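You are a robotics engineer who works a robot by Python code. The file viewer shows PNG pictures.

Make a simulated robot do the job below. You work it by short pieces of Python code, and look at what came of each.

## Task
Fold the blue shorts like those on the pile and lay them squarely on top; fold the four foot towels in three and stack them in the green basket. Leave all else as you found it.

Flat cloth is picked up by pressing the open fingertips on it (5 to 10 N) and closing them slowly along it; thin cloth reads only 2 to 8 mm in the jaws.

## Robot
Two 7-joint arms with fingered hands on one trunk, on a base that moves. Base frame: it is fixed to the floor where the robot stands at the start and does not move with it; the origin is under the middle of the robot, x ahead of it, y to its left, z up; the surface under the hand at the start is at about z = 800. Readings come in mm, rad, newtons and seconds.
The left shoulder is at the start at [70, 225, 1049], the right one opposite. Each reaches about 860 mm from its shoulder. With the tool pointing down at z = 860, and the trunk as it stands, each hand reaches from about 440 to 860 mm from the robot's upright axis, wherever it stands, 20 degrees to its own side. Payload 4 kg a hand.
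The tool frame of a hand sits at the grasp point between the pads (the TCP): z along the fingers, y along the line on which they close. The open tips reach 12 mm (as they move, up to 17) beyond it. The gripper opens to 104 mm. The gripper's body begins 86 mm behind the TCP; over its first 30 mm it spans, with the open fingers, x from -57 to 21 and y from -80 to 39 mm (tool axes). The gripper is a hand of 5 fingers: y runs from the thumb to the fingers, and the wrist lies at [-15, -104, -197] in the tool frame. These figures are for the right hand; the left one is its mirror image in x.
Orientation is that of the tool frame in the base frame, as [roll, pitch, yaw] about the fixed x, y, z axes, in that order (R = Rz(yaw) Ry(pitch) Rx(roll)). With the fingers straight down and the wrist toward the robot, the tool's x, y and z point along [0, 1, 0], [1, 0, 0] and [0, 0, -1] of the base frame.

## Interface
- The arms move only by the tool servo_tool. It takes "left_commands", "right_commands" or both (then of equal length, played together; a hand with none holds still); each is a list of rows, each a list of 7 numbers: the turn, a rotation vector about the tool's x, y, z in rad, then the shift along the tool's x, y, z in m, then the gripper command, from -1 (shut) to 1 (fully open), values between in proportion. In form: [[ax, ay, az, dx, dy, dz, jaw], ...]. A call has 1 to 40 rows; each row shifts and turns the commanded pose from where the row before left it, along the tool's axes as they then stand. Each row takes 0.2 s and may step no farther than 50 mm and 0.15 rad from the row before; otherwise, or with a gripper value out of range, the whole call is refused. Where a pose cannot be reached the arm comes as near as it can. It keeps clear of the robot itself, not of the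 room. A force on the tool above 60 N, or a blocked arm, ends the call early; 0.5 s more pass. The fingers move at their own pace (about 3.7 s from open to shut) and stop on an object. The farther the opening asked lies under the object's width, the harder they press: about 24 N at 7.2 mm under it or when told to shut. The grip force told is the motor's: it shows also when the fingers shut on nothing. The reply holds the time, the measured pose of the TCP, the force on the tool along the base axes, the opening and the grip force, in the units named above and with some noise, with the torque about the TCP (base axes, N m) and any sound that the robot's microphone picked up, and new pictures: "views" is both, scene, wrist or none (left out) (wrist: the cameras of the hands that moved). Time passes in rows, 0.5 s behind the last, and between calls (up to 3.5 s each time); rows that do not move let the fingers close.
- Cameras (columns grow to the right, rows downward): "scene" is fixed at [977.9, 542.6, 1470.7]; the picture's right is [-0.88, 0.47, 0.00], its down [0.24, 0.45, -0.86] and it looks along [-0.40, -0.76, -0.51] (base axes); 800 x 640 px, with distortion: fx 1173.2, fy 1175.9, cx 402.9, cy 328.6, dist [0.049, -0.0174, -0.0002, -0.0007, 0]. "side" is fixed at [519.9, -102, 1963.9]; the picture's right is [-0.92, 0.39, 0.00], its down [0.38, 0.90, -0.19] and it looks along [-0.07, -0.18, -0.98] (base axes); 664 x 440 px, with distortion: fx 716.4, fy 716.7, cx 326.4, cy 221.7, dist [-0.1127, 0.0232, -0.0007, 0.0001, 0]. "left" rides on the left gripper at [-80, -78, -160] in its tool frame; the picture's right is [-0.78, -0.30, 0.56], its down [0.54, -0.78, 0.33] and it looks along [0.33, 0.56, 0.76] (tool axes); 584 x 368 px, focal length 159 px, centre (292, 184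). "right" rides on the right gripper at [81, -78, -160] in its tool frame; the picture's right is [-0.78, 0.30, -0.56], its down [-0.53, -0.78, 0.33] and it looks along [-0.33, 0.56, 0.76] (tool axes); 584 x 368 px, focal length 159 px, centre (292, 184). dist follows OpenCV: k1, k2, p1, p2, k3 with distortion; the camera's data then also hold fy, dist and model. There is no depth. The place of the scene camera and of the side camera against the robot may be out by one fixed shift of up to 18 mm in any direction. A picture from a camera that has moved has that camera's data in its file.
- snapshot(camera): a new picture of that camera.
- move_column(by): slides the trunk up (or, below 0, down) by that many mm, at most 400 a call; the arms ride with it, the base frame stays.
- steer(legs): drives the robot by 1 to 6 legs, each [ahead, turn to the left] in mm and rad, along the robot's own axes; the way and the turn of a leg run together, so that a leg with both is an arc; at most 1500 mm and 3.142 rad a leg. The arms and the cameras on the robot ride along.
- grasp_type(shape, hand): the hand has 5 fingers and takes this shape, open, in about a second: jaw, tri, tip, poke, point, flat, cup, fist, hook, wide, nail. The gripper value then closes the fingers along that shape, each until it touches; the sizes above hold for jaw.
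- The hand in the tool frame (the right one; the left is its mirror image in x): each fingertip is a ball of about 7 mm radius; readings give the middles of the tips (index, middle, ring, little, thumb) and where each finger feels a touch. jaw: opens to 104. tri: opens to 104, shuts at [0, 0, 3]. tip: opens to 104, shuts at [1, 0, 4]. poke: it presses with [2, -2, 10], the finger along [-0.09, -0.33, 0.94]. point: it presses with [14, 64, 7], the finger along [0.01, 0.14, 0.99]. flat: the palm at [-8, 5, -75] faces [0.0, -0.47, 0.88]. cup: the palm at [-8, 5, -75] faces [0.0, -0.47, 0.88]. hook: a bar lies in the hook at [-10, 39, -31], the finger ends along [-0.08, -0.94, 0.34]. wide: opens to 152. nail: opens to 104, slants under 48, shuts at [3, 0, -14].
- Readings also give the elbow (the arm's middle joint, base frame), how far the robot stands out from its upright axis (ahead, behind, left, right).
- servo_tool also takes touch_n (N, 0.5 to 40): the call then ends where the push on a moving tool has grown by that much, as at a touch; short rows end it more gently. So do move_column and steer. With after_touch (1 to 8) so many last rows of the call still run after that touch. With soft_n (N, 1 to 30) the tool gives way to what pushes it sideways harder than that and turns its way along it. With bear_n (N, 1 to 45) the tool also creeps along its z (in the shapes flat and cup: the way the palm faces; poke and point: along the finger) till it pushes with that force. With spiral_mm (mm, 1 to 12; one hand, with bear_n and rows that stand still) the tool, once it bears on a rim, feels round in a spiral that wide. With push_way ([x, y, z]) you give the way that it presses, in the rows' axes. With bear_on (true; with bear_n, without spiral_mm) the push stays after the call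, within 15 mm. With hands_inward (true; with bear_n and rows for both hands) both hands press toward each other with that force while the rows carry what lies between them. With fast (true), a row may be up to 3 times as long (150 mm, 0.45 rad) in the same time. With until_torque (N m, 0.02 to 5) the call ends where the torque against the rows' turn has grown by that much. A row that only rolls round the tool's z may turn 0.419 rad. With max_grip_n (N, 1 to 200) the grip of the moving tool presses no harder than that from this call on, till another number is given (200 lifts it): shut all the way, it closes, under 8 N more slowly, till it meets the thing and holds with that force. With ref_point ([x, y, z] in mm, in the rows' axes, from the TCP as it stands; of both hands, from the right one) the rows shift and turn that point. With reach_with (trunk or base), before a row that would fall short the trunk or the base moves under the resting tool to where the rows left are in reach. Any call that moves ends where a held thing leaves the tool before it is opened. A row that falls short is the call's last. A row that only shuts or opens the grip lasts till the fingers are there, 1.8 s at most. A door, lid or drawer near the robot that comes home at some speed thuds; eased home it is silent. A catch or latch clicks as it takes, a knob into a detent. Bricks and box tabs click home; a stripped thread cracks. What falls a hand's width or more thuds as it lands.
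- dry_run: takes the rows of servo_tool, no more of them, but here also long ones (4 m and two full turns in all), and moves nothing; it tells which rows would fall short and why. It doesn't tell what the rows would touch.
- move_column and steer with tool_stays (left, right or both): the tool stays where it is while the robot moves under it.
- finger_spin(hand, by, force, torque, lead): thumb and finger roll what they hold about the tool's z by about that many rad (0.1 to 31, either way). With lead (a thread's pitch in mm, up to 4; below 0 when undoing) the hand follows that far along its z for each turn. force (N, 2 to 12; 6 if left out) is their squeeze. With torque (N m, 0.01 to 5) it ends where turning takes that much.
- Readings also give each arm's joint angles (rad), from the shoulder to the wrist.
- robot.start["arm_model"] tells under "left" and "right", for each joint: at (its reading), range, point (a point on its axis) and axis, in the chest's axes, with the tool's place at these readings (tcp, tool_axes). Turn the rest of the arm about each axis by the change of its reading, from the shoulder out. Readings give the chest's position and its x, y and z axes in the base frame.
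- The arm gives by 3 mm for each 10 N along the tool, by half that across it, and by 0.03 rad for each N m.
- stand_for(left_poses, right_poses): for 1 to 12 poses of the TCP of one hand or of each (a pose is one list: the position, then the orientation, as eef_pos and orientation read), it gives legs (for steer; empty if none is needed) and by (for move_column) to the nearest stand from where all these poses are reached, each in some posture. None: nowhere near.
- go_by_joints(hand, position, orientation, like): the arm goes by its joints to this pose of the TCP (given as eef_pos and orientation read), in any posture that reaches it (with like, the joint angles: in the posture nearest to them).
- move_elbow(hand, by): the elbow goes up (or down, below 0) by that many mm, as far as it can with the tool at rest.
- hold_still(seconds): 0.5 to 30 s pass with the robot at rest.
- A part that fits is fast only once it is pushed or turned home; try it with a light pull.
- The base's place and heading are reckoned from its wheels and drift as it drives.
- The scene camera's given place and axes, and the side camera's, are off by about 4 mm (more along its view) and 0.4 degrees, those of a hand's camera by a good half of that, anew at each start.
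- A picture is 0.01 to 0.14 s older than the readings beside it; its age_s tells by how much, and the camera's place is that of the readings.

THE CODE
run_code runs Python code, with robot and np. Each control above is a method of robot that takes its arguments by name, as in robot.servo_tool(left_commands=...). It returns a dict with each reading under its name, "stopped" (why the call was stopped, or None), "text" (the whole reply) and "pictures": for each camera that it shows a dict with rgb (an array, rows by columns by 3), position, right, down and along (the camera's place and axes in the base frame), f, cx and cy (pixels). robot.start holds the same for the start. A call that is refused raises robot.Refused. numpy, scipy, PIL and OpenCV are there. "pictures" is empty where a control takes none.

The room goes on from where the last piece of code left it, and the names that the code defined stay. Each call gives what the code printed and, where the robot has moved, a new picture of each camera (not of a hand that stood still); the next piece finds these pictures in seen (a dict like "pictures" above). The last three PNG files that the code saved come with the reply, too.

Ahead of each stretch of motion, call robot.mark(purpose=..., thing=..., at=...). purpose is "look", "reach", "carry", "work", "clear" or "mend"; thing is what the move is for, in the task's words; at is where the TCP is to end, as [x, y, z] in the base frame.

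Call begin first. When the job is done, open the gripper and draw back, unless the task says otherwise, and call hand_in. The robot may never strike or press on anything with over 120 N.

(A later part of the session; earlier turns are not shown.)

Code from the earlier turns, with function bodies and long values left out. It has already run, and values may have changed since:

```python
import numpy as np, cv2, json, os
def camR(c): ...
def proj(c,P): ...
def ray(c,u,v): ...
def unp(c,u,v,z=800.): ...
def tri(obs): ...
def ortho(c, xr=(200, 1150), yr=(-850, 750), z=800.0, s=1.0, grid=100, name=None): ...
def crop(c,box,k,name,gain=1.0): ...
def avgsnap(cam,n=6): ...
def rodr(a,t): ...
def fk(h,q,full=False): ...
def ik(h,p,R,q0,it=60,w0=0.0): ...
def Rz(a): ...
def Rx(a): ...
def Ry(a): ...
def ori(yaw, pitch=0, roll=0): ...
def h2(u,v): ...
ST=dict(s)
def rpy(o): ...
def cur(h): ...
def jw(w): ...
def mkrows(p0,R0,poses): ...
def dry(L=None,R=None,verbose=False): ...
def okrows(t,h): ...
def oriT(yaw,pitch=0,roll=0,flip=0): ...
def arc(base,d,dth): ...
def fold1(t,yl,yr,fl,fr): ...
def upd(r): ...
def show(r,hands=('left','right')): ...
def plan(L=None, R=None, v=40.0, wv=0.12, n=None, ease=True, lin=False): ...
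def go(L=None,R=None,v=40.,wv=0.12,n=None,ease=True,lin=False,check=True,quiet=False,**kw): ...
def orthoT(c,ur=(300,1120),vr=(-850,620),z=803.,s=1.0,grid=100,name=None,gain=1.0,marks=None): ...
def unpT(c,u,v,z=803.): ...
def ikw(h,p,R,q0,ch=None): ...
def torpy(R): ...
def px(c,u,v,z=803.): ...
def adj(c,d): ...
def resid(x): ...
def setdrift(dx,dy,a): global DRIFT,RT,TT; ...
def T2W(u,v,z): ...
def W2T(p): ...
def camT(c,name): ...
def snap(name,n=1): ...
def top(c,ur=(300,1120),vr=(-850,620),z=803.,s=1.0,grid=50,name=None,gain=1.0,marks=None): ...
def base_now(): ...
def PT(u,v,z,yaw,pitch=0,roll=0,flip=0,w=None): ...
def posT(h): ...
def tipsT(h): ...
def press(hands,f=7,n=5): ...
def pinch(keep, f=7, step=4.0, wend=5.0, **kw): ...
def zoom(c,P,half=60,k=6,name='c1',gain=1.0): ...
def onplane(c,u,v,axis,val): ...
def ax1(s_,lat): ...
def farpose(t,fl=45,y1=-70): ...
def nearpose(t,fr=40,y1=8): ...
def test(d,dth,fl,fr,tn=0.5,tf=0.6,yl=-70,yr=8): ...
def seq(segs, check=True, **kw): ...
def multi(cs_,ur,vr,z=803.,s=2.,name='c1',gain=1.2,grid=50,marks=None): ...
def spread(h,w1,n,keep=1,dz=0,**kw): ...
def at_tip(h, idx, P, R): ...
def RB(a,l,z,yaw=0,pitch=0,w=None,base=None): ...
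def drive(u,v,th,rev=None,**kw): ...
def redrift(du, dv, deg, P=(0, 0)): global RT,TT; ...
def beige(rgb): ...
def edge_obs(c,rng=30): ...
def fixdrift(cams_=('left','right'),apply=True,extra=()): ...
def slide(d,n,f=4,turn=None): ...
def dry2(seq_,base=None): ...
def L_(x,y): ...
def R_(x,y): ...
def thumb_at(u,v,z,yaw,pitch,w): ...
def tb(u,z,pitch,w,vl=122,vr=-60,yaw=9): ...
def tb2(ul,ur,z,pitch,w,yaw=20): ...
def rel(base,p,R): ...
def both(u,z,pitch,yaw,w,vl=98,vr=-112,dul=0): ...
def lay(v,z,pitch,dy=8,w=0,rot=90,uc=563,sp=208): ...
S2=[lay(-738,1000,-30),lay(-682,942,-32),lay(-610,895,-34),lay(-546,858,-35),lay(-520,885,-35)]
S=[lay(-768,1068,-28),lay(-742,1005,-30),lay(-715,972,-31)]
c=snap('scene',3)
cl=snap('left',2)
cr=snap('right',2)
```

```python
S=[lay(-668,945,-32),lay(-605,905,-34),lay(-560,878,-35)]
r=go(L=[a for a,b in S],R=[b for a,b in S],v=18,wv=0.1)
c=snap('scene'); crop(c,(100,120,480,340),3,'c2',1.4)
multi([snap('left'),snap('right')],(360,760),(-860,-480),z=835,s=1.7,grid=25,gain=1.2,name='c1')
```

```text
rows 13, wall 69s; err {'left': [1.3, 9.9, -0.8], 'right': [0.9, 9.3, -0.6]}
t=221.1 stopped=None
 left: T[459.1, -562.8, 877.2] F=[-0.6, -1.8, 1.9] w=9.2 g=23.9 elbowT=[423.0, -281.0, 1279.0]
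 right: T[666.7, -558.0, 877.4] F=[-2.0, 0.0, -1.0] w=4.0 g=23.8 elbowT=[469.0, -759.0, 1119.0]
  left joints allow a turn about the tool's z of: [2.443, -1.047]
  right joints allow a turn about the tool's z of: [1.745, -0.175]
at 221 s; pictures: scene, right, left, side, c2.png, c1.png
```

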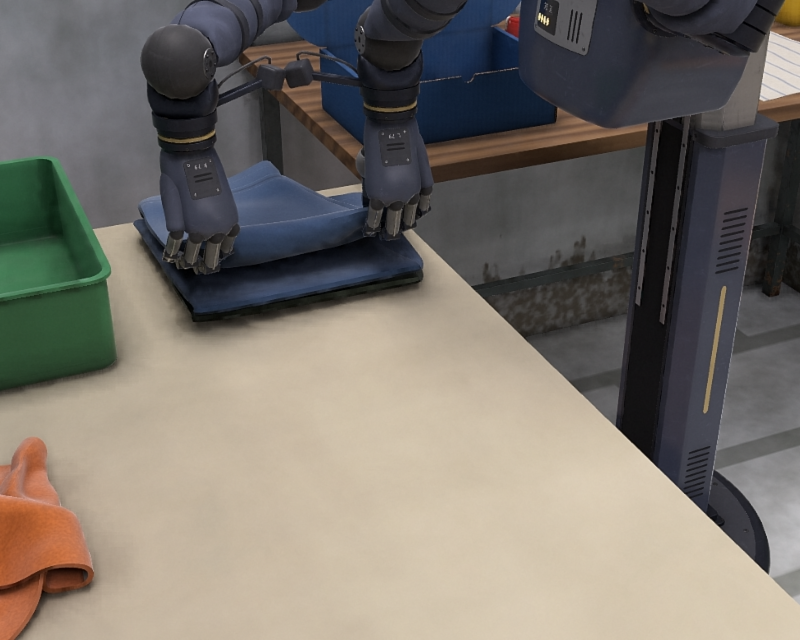

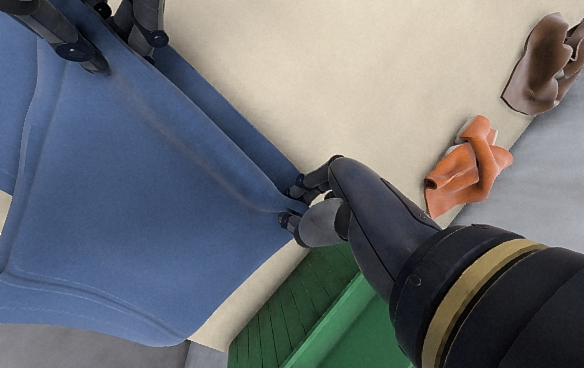

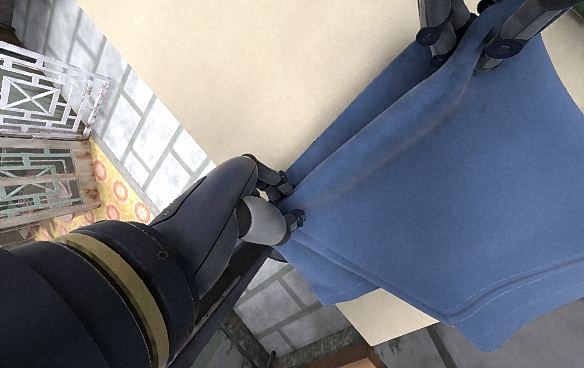

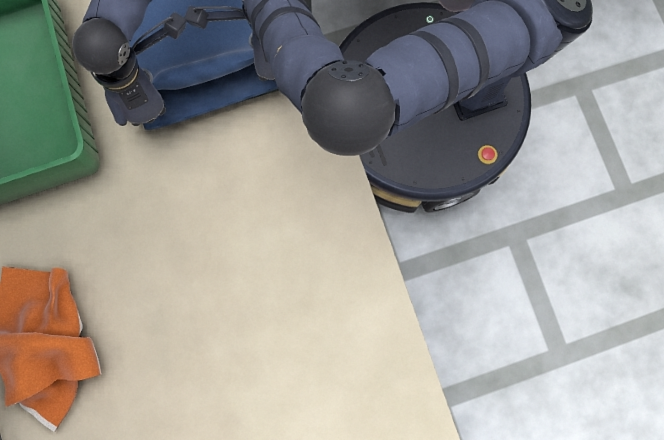

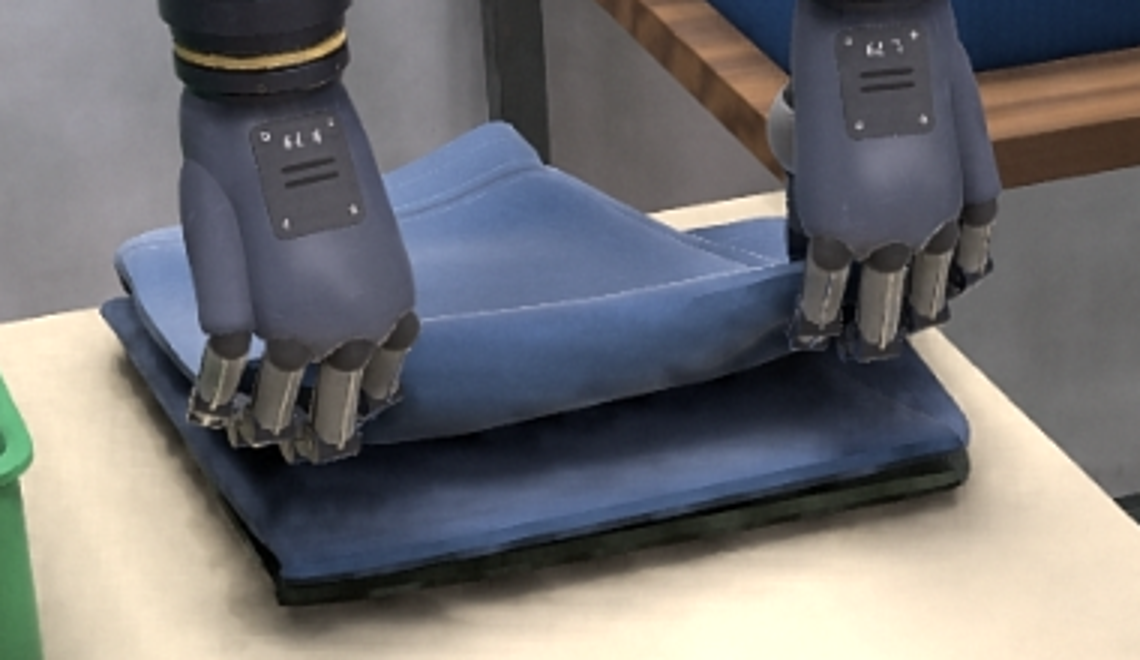

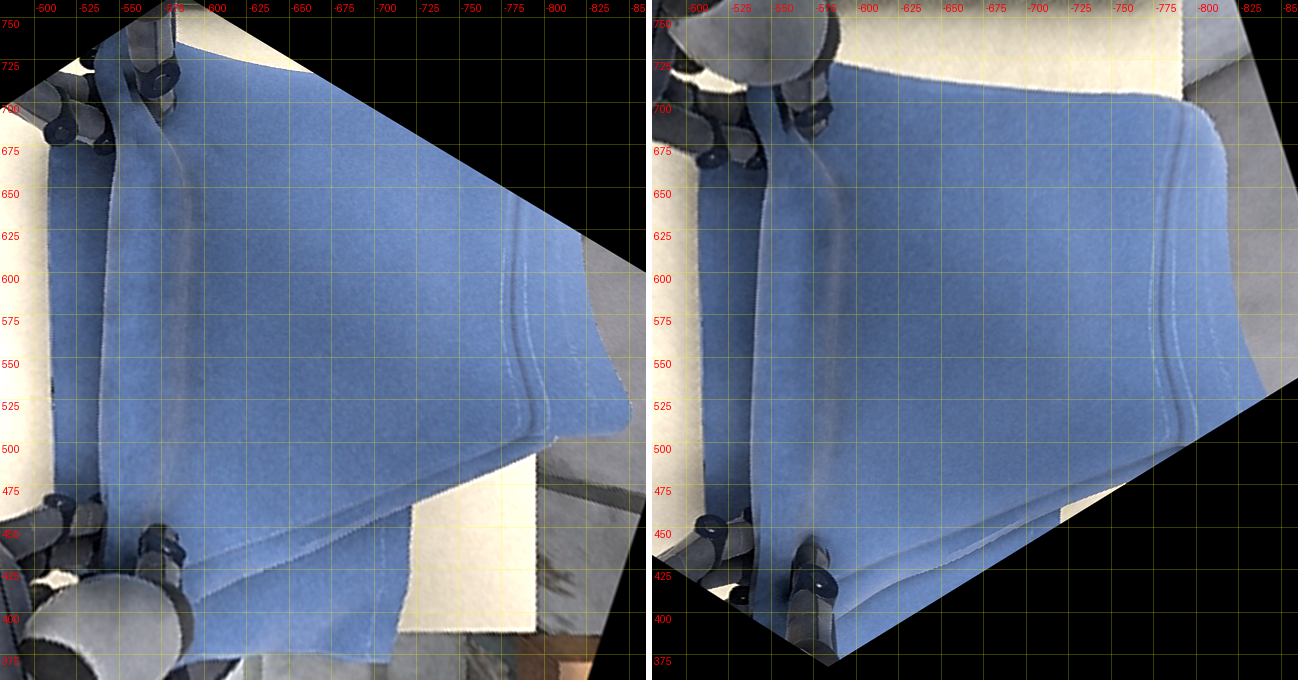

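```python
S=[lay(-541,860,-36)]
r=go(L=[a for a,b in S],R=[b for a,b in S],v=8,wv=0.1); print(tipsT('left'),tipsT('right'))
c=snap('scene',2); crop(c,(120,140,340,260),5.5,'c2',1.5)
cl=snap('left',2); cr=snap('right',2)
multi([cl,cr],(360,760),(-860,-480),z=842,s=1.7,grid=25,gain=1.2,name='c1')
```

```text
rows 6, wall 50s; err {'left': [1.4, 9.4, -0.1], 'right': [0.6, 10.1, 0.9]}
t=222.9 stopped=None
 left: T[459.2, -544.4, 859.9] F=[-2.5, -3.1, 3.2] w=9.2 g=23.9 elbowT=[422.0, -264.0, 1268.0]
 right: T[666.4, -538.2, 860.9] F=[-2.4, -0.8, -0.7] w=4.0 g=24.2 elbowT=[459.0, -725.0, 1110.0]
  left joints allow a turn about the tool's z of: [2.269, -1.222]
  right joints allow a turn about the tool's z of: [1.745, 0.0]
[[ 469.1 -536.6  848.2]
 [ 450.  -533.6  848.8]
 [ 432.7 -533.   853. ]
 [ 418.3 -523.3  864.1]
 [ 461.8 -548.4  862. ]] [[ 656.7 -533.4  851. ]
 [ 674.9 -530.5  851.2]
 [ 692.4 -531.8  857.3]
 [ 706.7 -520.3  867.1]
 [ 664.6 -543.1  863. ]]
at 223 s; pictures: scene, right, left, side, c2.png, c1.png
```

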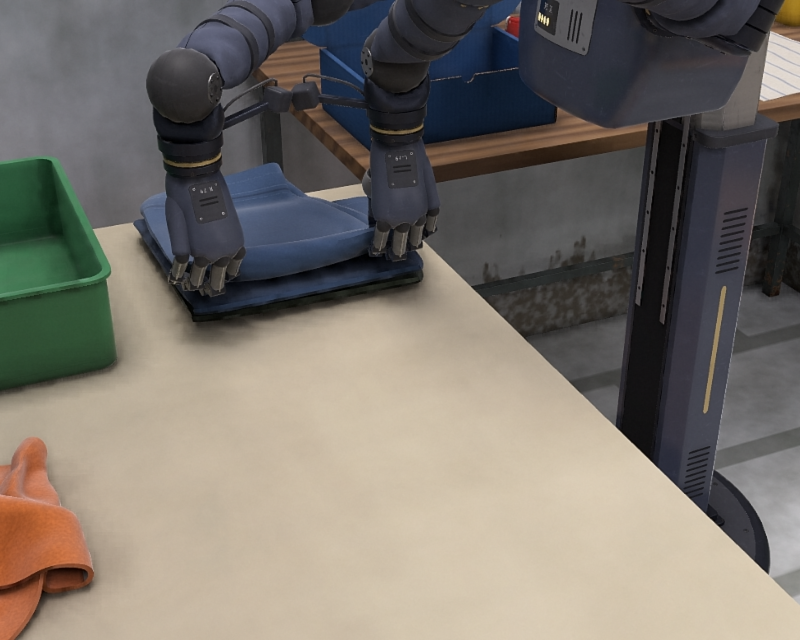

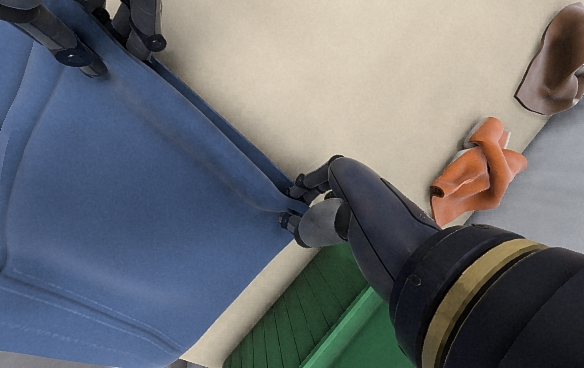

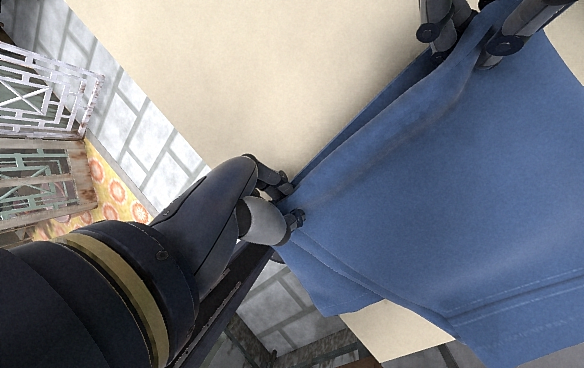

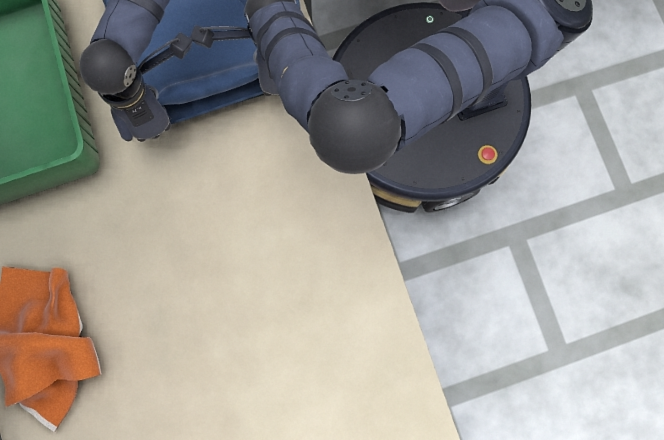

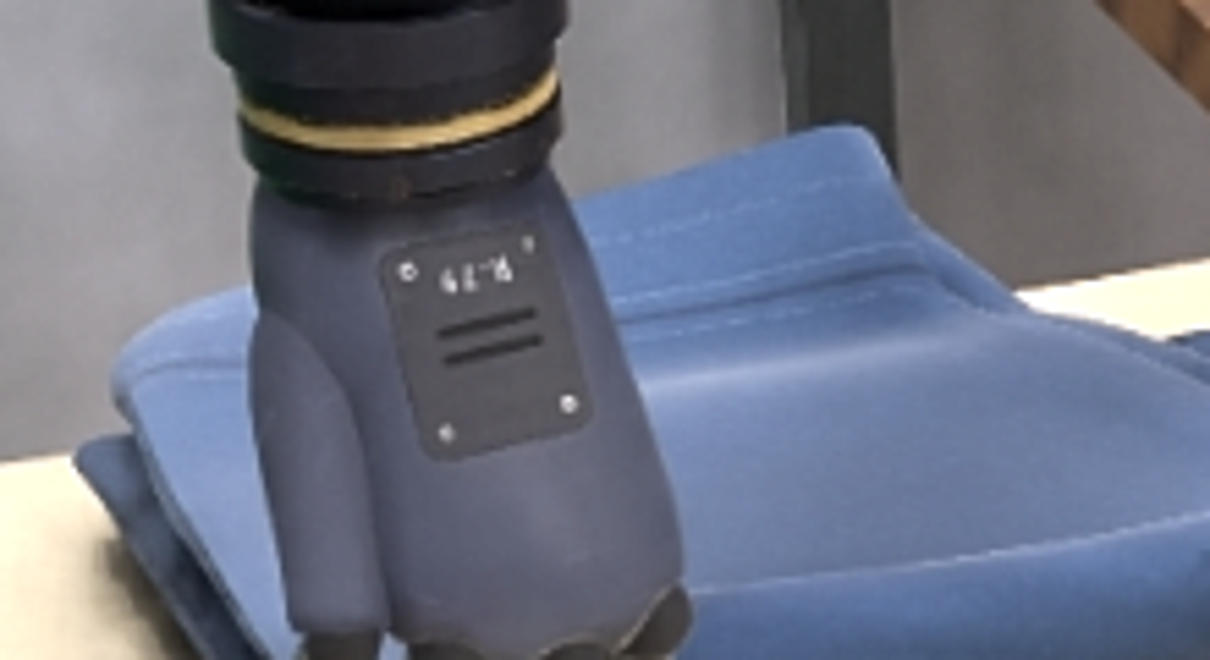

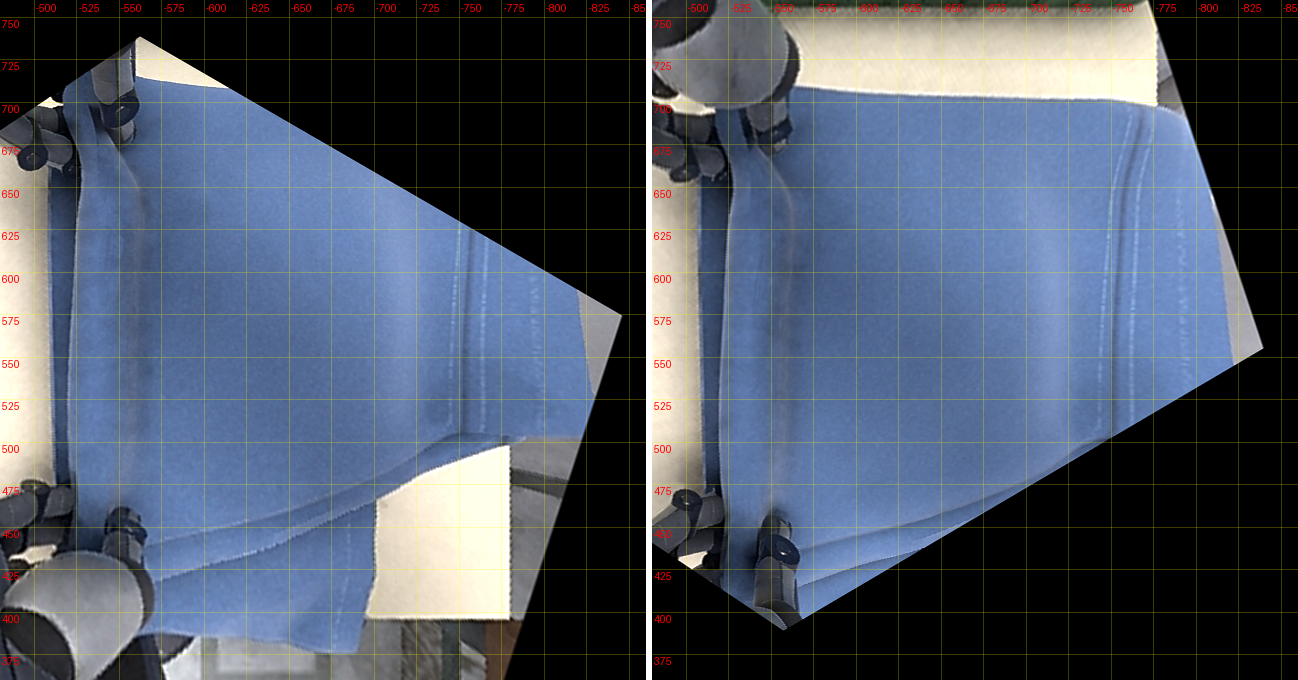

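```python
robot.mark(purpose='clear',thing='blue shorts',at=T2W(430,-600,980).round().tolist())
r=seq([(*lay(-543,865,-33,w=26),4),(*lay(-520,868,-22,w=40),4),(*lay(-505,900,-12,w=50),3),
       (PT(440,-540,960,60,-5,w=60),PT(640,-560,970,75,0,w=60),4),(PT(400,-600,985,10,0,w=70),PT(600,-780,1000,30,0,w=70),8)])
c=snap('scene',2); crop(c,(120,150,440,340),4,'c2',1.4)
cl=snap('left',2); cr=snap('right',2)
multi([cl,cr,snap('side')],(350,740),(-840,-490),z=840,s=1.45,grid=25,gain=1.2,name='c1')
```

```text
wall 53s
t=228.2 stopped=None
 left: T[400.1, -598.8, 985.4] F=[0.3, -0.6, -0.3] w=69.6 g=0.1 elbowT=[380.0, -368.0, 1368.0]
 right: T[600.1, -779.2, 1000.5] F=[-1.4, 0.3, 0.7] w=73.6 g=0.1 elbowT=[336.0, -1093.0, 1145.0]
  left joints allow a turn about the tool's z of: [1.396, -1.222]
  right joints allow a turn about the tool's z of: [2.618, -3.316]
at 228 s; pictures: scene, right, left, side, c2.png, c1.png
```

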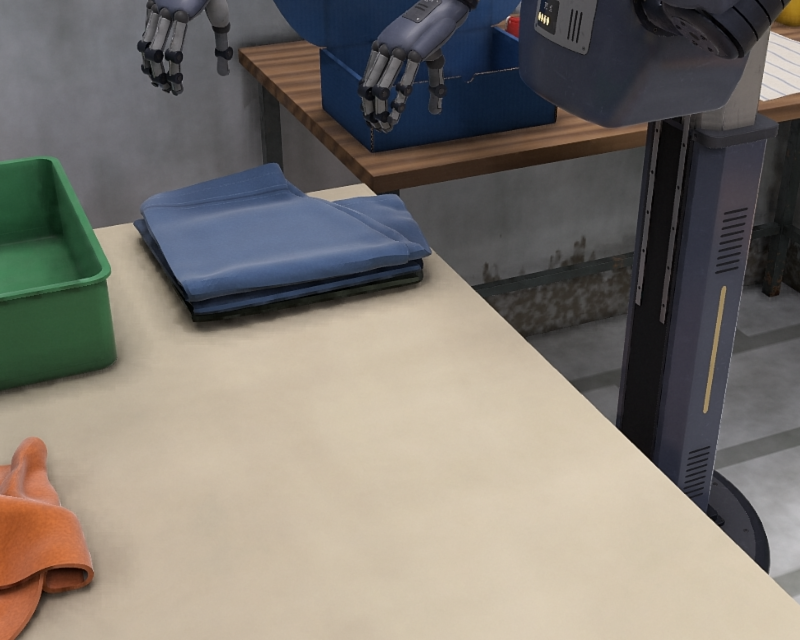

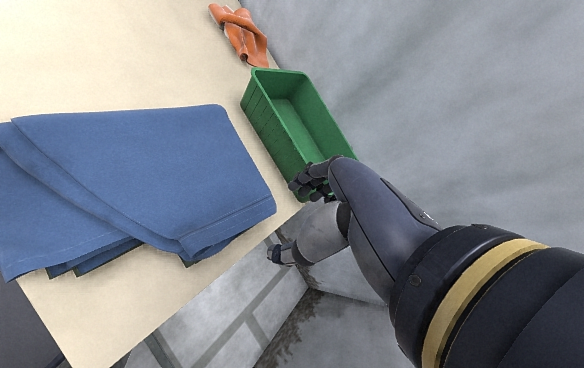

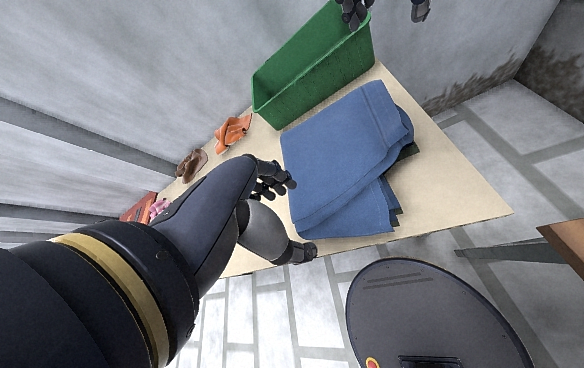

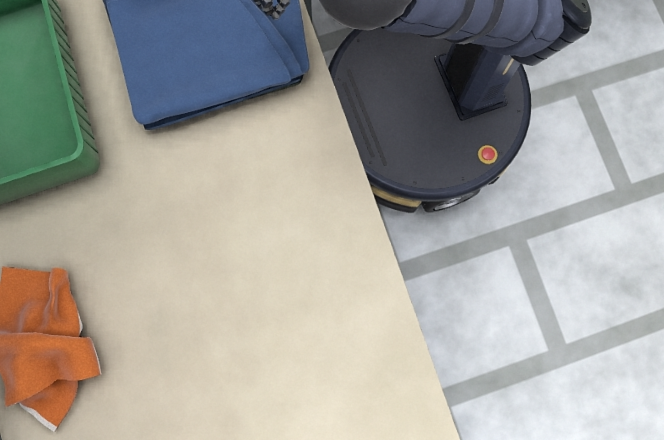

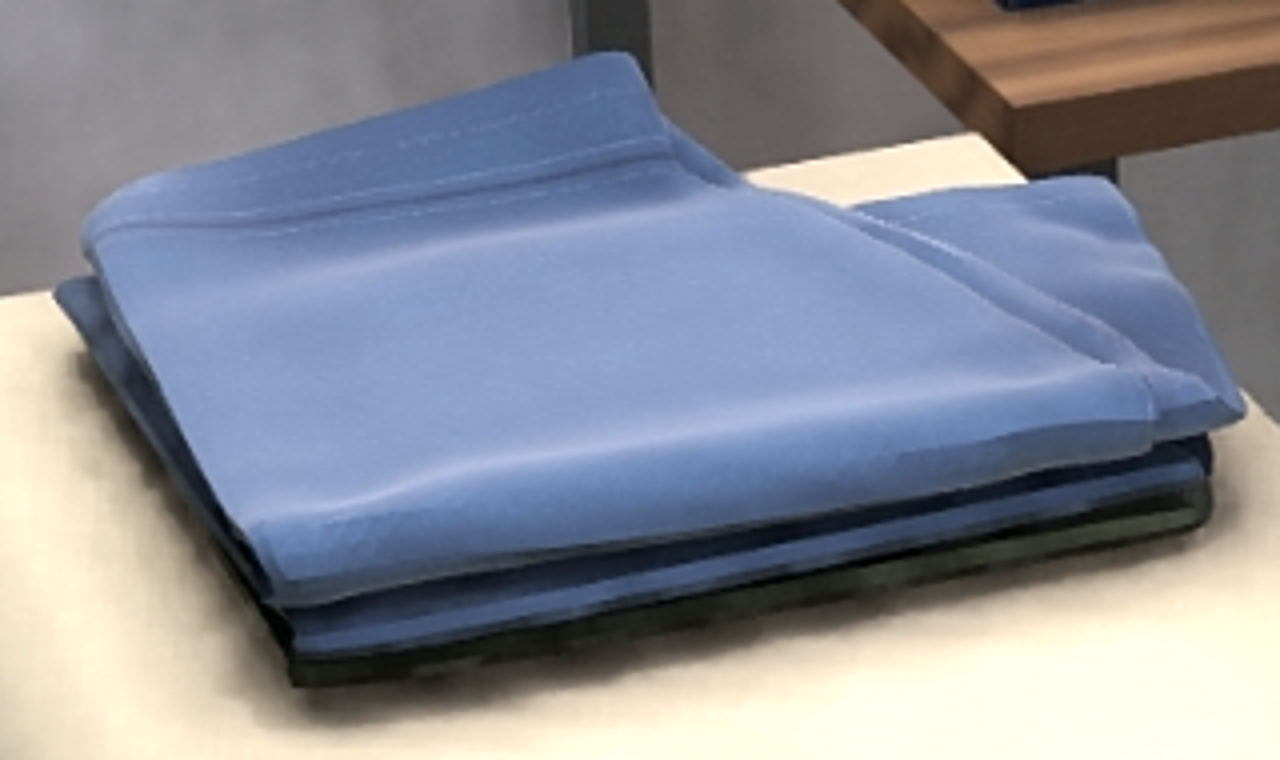

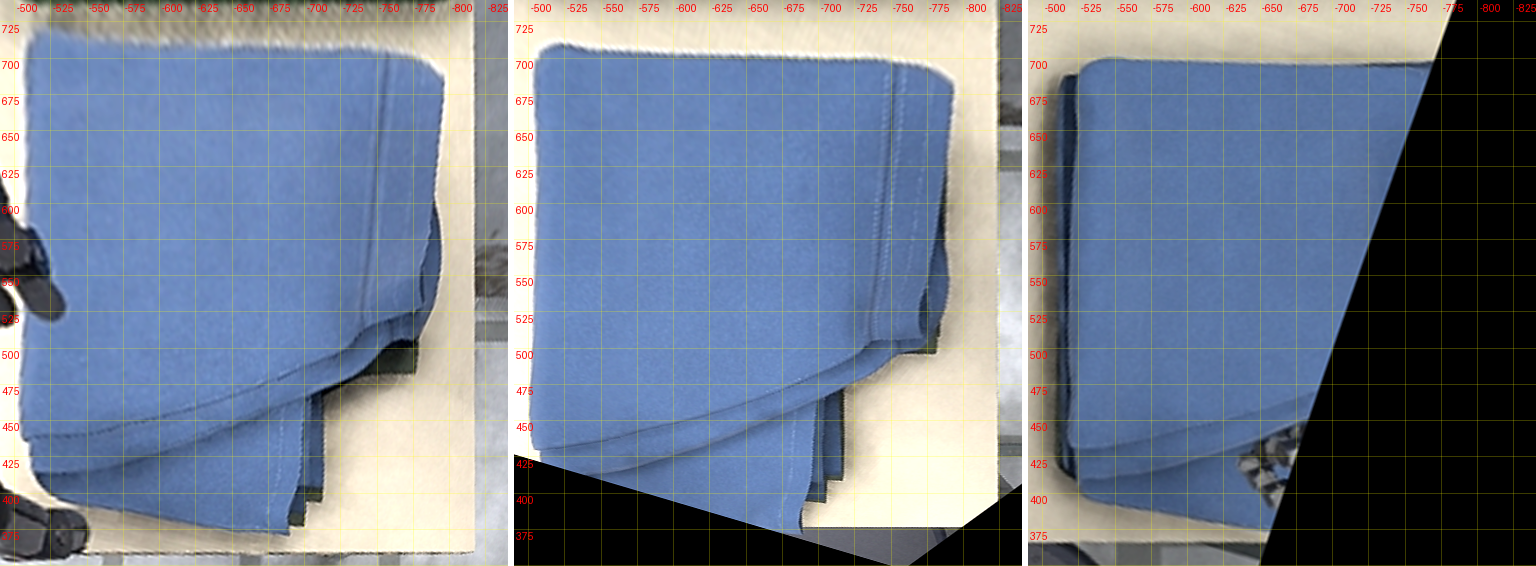

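```python
cl=snap('left',5); cr=snap('right',5)
crop(cl,(350,75,440,195),8,'c1',1.7); crop(cr,(120,185,290,285),6.5,'c2',1.6)
```

```text
at 228 s; pictures: c1.png, c2.png
```

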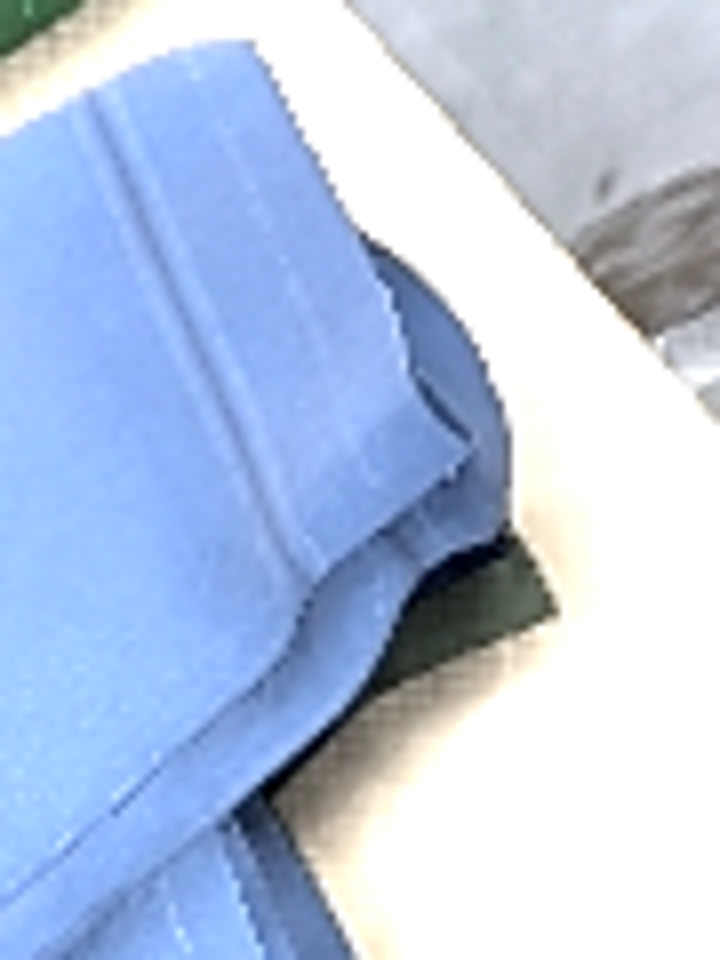

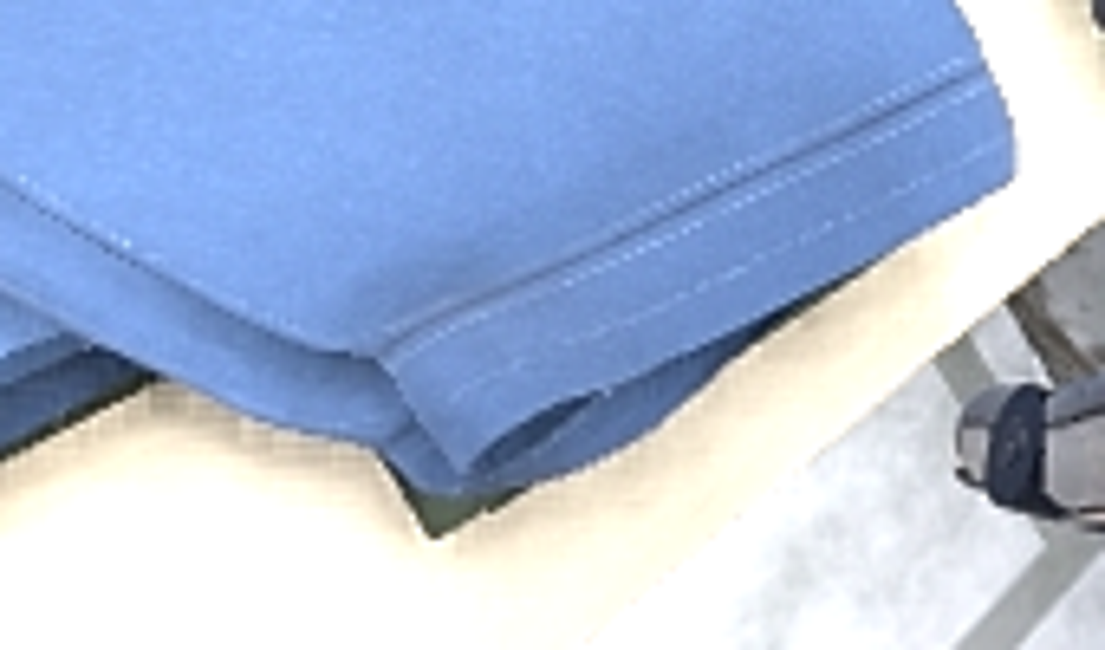

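```python
def A_(x,y): return (cl,350+x/8-0.44,75+y/8-0.44)
def B_(x,y): return (cr,120+x/6.5-0.42,185+y/6.5-0.42)
c=snap('scene',3)
def C_(x,y): return (c,120+x/4-0.38,150+y/4-0.38)
for n,o in dict(topcorner=[A_(470,450),B_(465,472),C_(630,55)],lowcorner=[A_(505,530),B_(450,497)],topseam=[A_(312,578),B_(380,357),C_(668,140)],lowseam=[A_(420,570),B_(383,447)],green=[A_(560,610),B_(432,540)],farcorner=[A_(253,42),B_(1012,180)],bulge=[A_(500,400),B_(640,440)]).items():
    P,res=tri(o); print(n,P.round(),np.abs(res).max().round(1))
```

```text
topcorner [ 509. -771.  875.] 2.5
lowcorner [ 503. -775.  847.] 0.5
topseam [ 507. -739.  857.] 2.5
lowseam [ 497. -756.  856.] 0.4
green [ 496. -784.  813.] 0.5
farcorner [ 677. -793.  846.] 0.7
bulge [ 544. -792.  831.] 0.8
at 228 s; pictures: none, as the robot has not moved
```

```python
robot.mark(purpose='mend',thing='blue shorts',at=T2W(530,-790,868).round().tolist())
Y,PI,WW=12,50,54
S=[thumb_at(470,-765,900,Y+5,35,WW),thumb_at(472,-752,839,Y,PI,WW)]
Lw=[PT(430,-480,1000,0,0,w=70),PT(470,-420,1000,-10,0,w=70)]
r=go(L=Lw,R=S,v=32)
r=seq([(None,thumb_at(509,-751,837,Y,PI,WW),4)]); print(tipsT('right')[4])
c=snap('scene'); crop(c,(180,90,440,260),4,'c1',1.4)
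r=seq([(None,thumb_at(517,-775,839,Y,PI,WW),3),(None,thumb_at(519,-812,843,Y,PI,WW),4)])
c=snap('scene'); crop(c,(120,90,440,260),3.6,'c2',1.4)
```

```text
NOT RUN: left hand would fall short: row 5, 6, 7, 8, 9 (row 5: joint 4 at its end (1 is at the shoulder); short by 20.0 mm and 0.035 rad; another posture of the arm reaches the last pose; with reach_with the robot looks for a place from which the rows are in reach)
right hand would fall short: row 5, 6, 7, 8, 9, 10 (row 5: joint 4 at its end (1 is at the shoulder); short by 24.0 mm and 0.122 rad; another posture of the arm reaches the last pose; with reach_with the robot looks for a place from which the rows are in reach)
Traceback (most recent call last):
  File "code72", line 6, in <module>
    r=go(L=Lw,R=S,v=32)
  File "code10", line 53, in go
    if 'fall short' in t: print('NOT RUN:',t[:900]); raise RuntimeError('dry run fails')
                                                     ^^^^^^^^^^^^^^^^^^^^^^^^^^^^^^^^^^^
RuntimeError: dry run fails
at 228 s; pictures: scene, side
```

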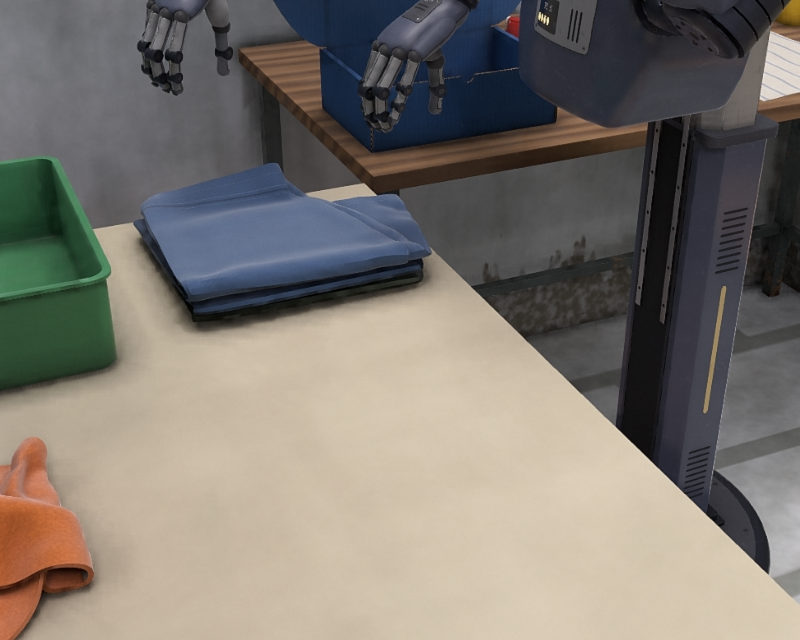

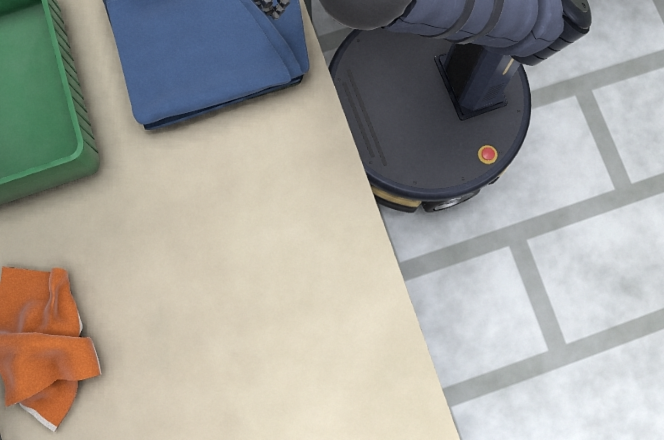

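```python
r=upd(robot.steer(legs=[[-150,0]])); print(base_now(),ST['left_joint angles'],ST['right_joint angles'])
S=[thumb_at(462,-765,905,Y+5,32,WW),thumb_at(472,-752,839,Y,PI,WW)]
Lw=[RB(470,70,1010,0,0,w=70),RB(540,170,1010,-10,0,w=70)]
r=go(L=Lw,R=S,v=32)
r=seq([(None,thumb_at(509,-751,837,Y,PI,WW),4)]); print(tipsT('right')[4])
c=snap('scene'); crop(c,(180,90,440,260),4,'c1',1.4)
r=seq([(None,thumb_at(517,-775,839,Y,PI,WW),3),(None,thumb_at(519,-812,843,Y,PI,WW),4)])
c=snap('scene'); crop(c,(120,90,440,260),3.6,'c2',1.4)
```

```text
(np.float64(-79.2), np.float64(-603.9), np.float64(1.6)) [2.325, 0.056, -1.887, 2.361, 1.489, -1.339, 2.417] [1.546, 1.038, -1.372, 2.021, 1.321, -1.166, 0.522]
rows 11, wall 18s; err {'left': [0.3, 10.7, 0.6], 'right': [0.4, 9.4, 0.9]}
t=235.3 stopped=None
 left: T[455.0, -418.2, 1010.6] F=[-3.7, -1.5, 1.9] w=69.6 g=0.0 elbowT=[175.0, -145.0, 1281.0]
 right: T[490.7, -748.5, 867.6] F=[-1.6, -0.1, 0.3] w=53.6 g=0.0 elbowT=[137.0, -1077.0, 982.0]
  right_touch: [None, None, None, None, [4.7, -38.1, 11.6]]
  left joints allow a turn about the tool's z of: [3.491, -2.618]
  right joints allow a turn about the tool's z of: [2.443, -5.236]
wall 24s
t=236.7 stopped=None
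 right: T[528.1, -747.4, 866.7] F=[-2.5, -0.1, 4.4] w=54.0 g=0.0 elbowT=[156.0, -1063.0, 981.0]
  right_touch: [None, None, None, None, [4.1, -38.4, 12.0]]
  right joints allow a turn about the tool's z of: [2.967, -5.236]
[ 509.  -751.5  839.4]
wall 38s
t=238.6 stopped=None
 right: T[539.1, -807.8, 867.5] F=[-1.5, -0.3, -0.5] w=54.8 g=0.0 elbowT=[134.0, -1092.0, 1005.0]
  right joints allow a turn about the tool's z of: [2.793, -0.698]
at 239 s; pictures: scene, right, left, side, c1.png, c2.png
```

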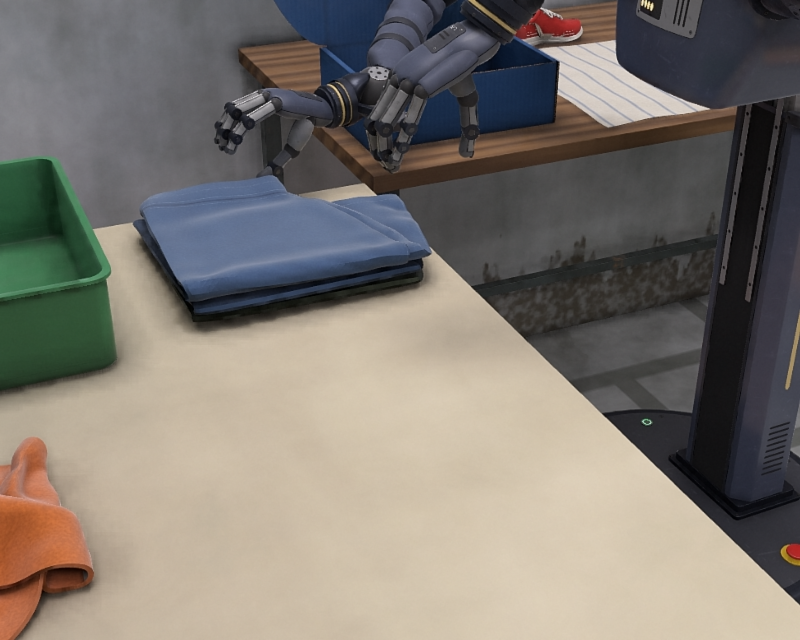

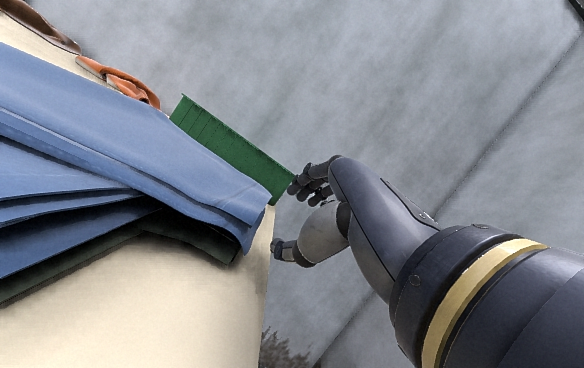

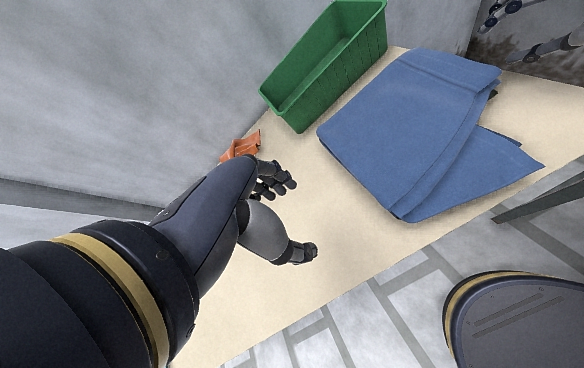

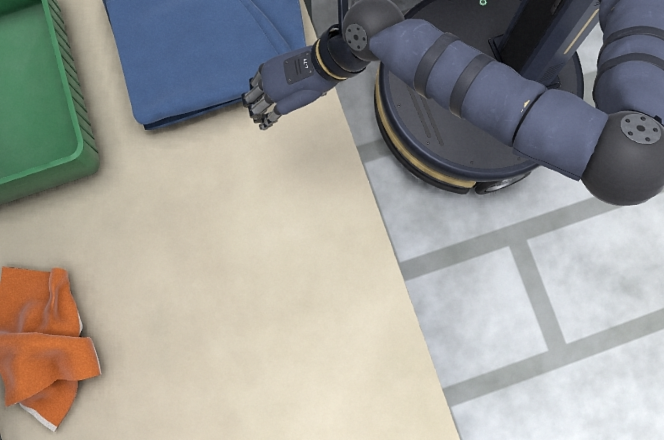

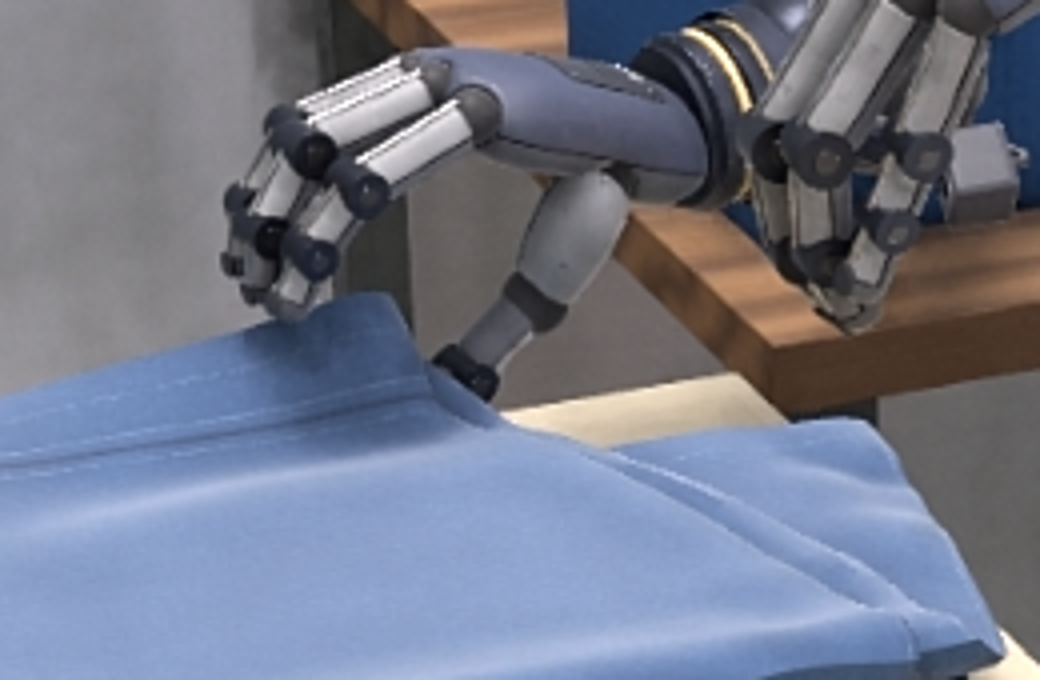

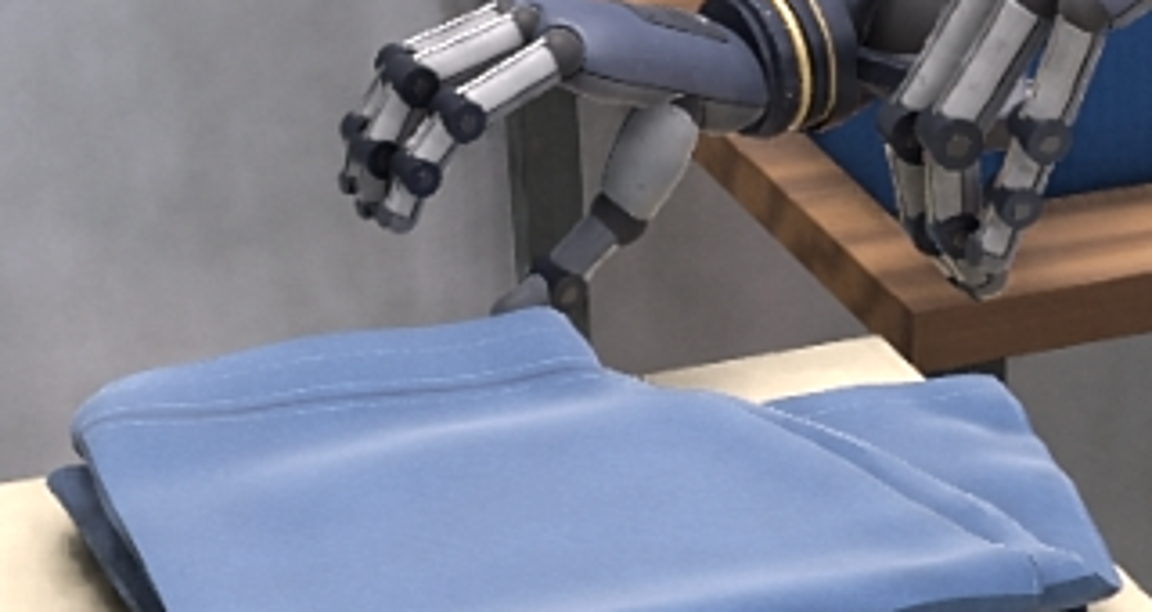

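```python
cr=snap('right',4); crop(cr,(130,140,300,290),6,'c1',1.4); cl=snap('left',4); crop(cl,(420,40,530,150),7,'c2',1.4)
c=snap('scene',2)
print(tri([(c,271,176),(cl,502,70)]))
```

```text
(array([ 512.57136987, -792.48179705,  847.58032165]), [array([1.8, 1.8]), array([ 0.3, -2.3])])
at 239 s; pictures: c1.png, c2.png
```

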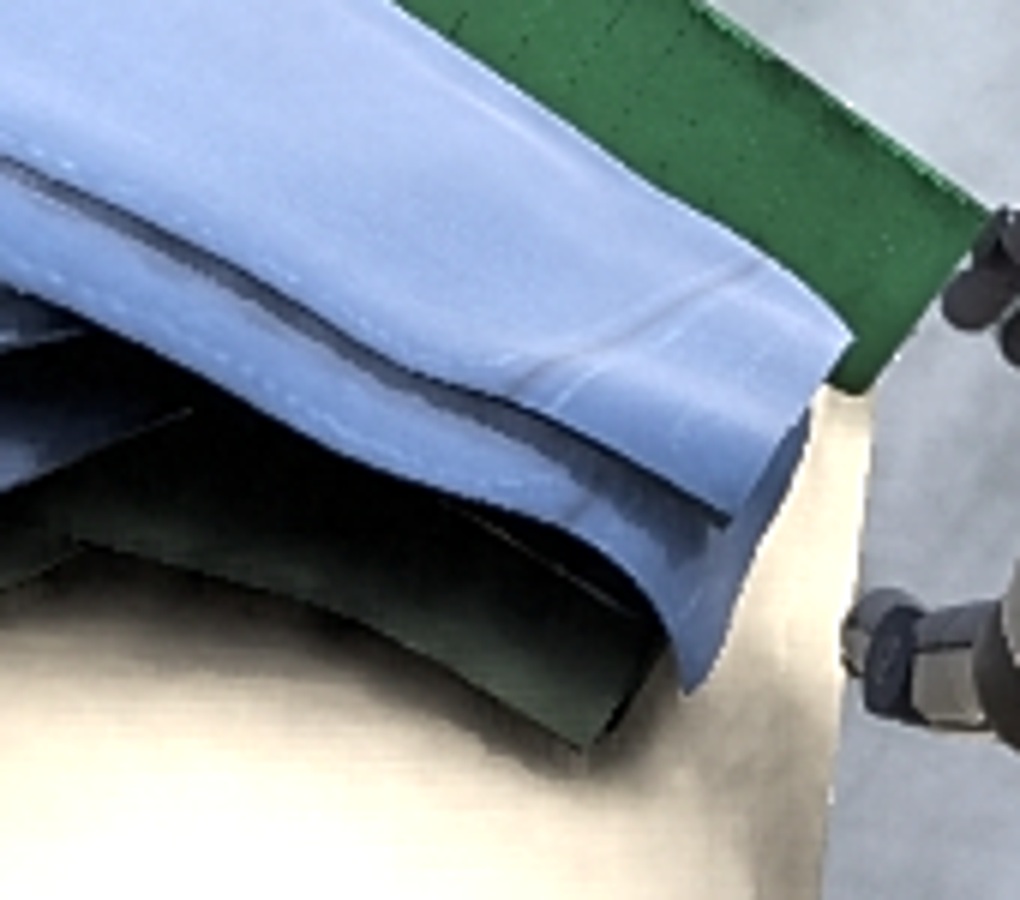

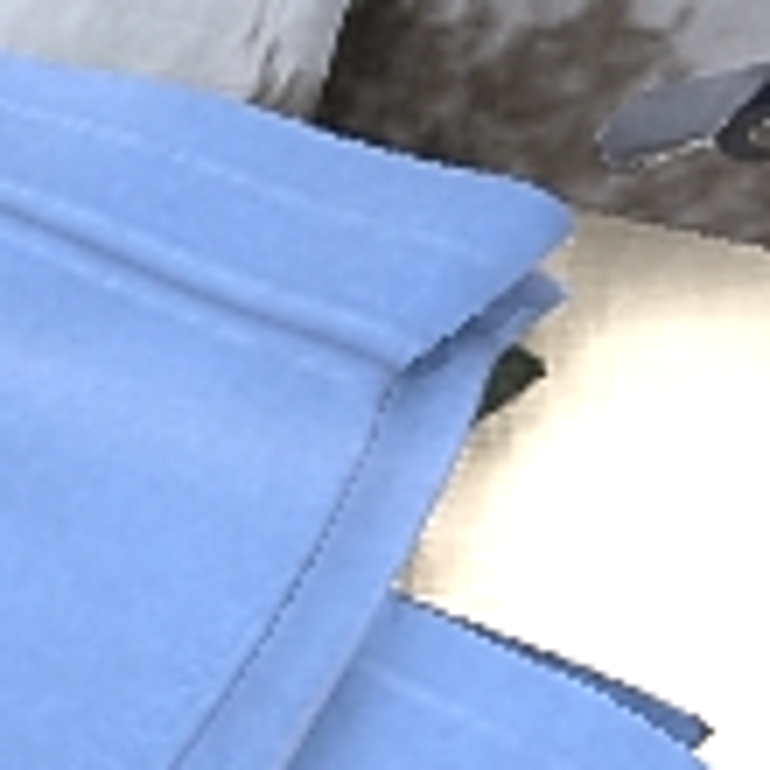

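```python
import inspect
print(posT('left'), posT('right'), base_now())
cs=snap('scene',3); cd=snap('side',3)
from PIL import Image
Image.fromarray(np.clip(cs['rgb'],0,255).astype(np.uint8)).save('/tmp/scene.png')
Image.fromarray(np.clip(cd['rgb'],0,255).astype(np.uint8)).save('/tmp/side.png')
print(cs.keys())
```

```text
[ 454.36892094 -418.43731359 1010.5       ] [ 539.13317917 -807.81192823  867.5       ] (np.float64(-80.7), np.float64(-603.8), np.float64(1.6))
dict_keys(['position', 'right', 'down', 'along', 'f', 'cx', 'cy', 'fy', 'dist', 'model', 'age_s', 'rgb', 'name'])
at 239 s; pictures: scene.png, side.png
```

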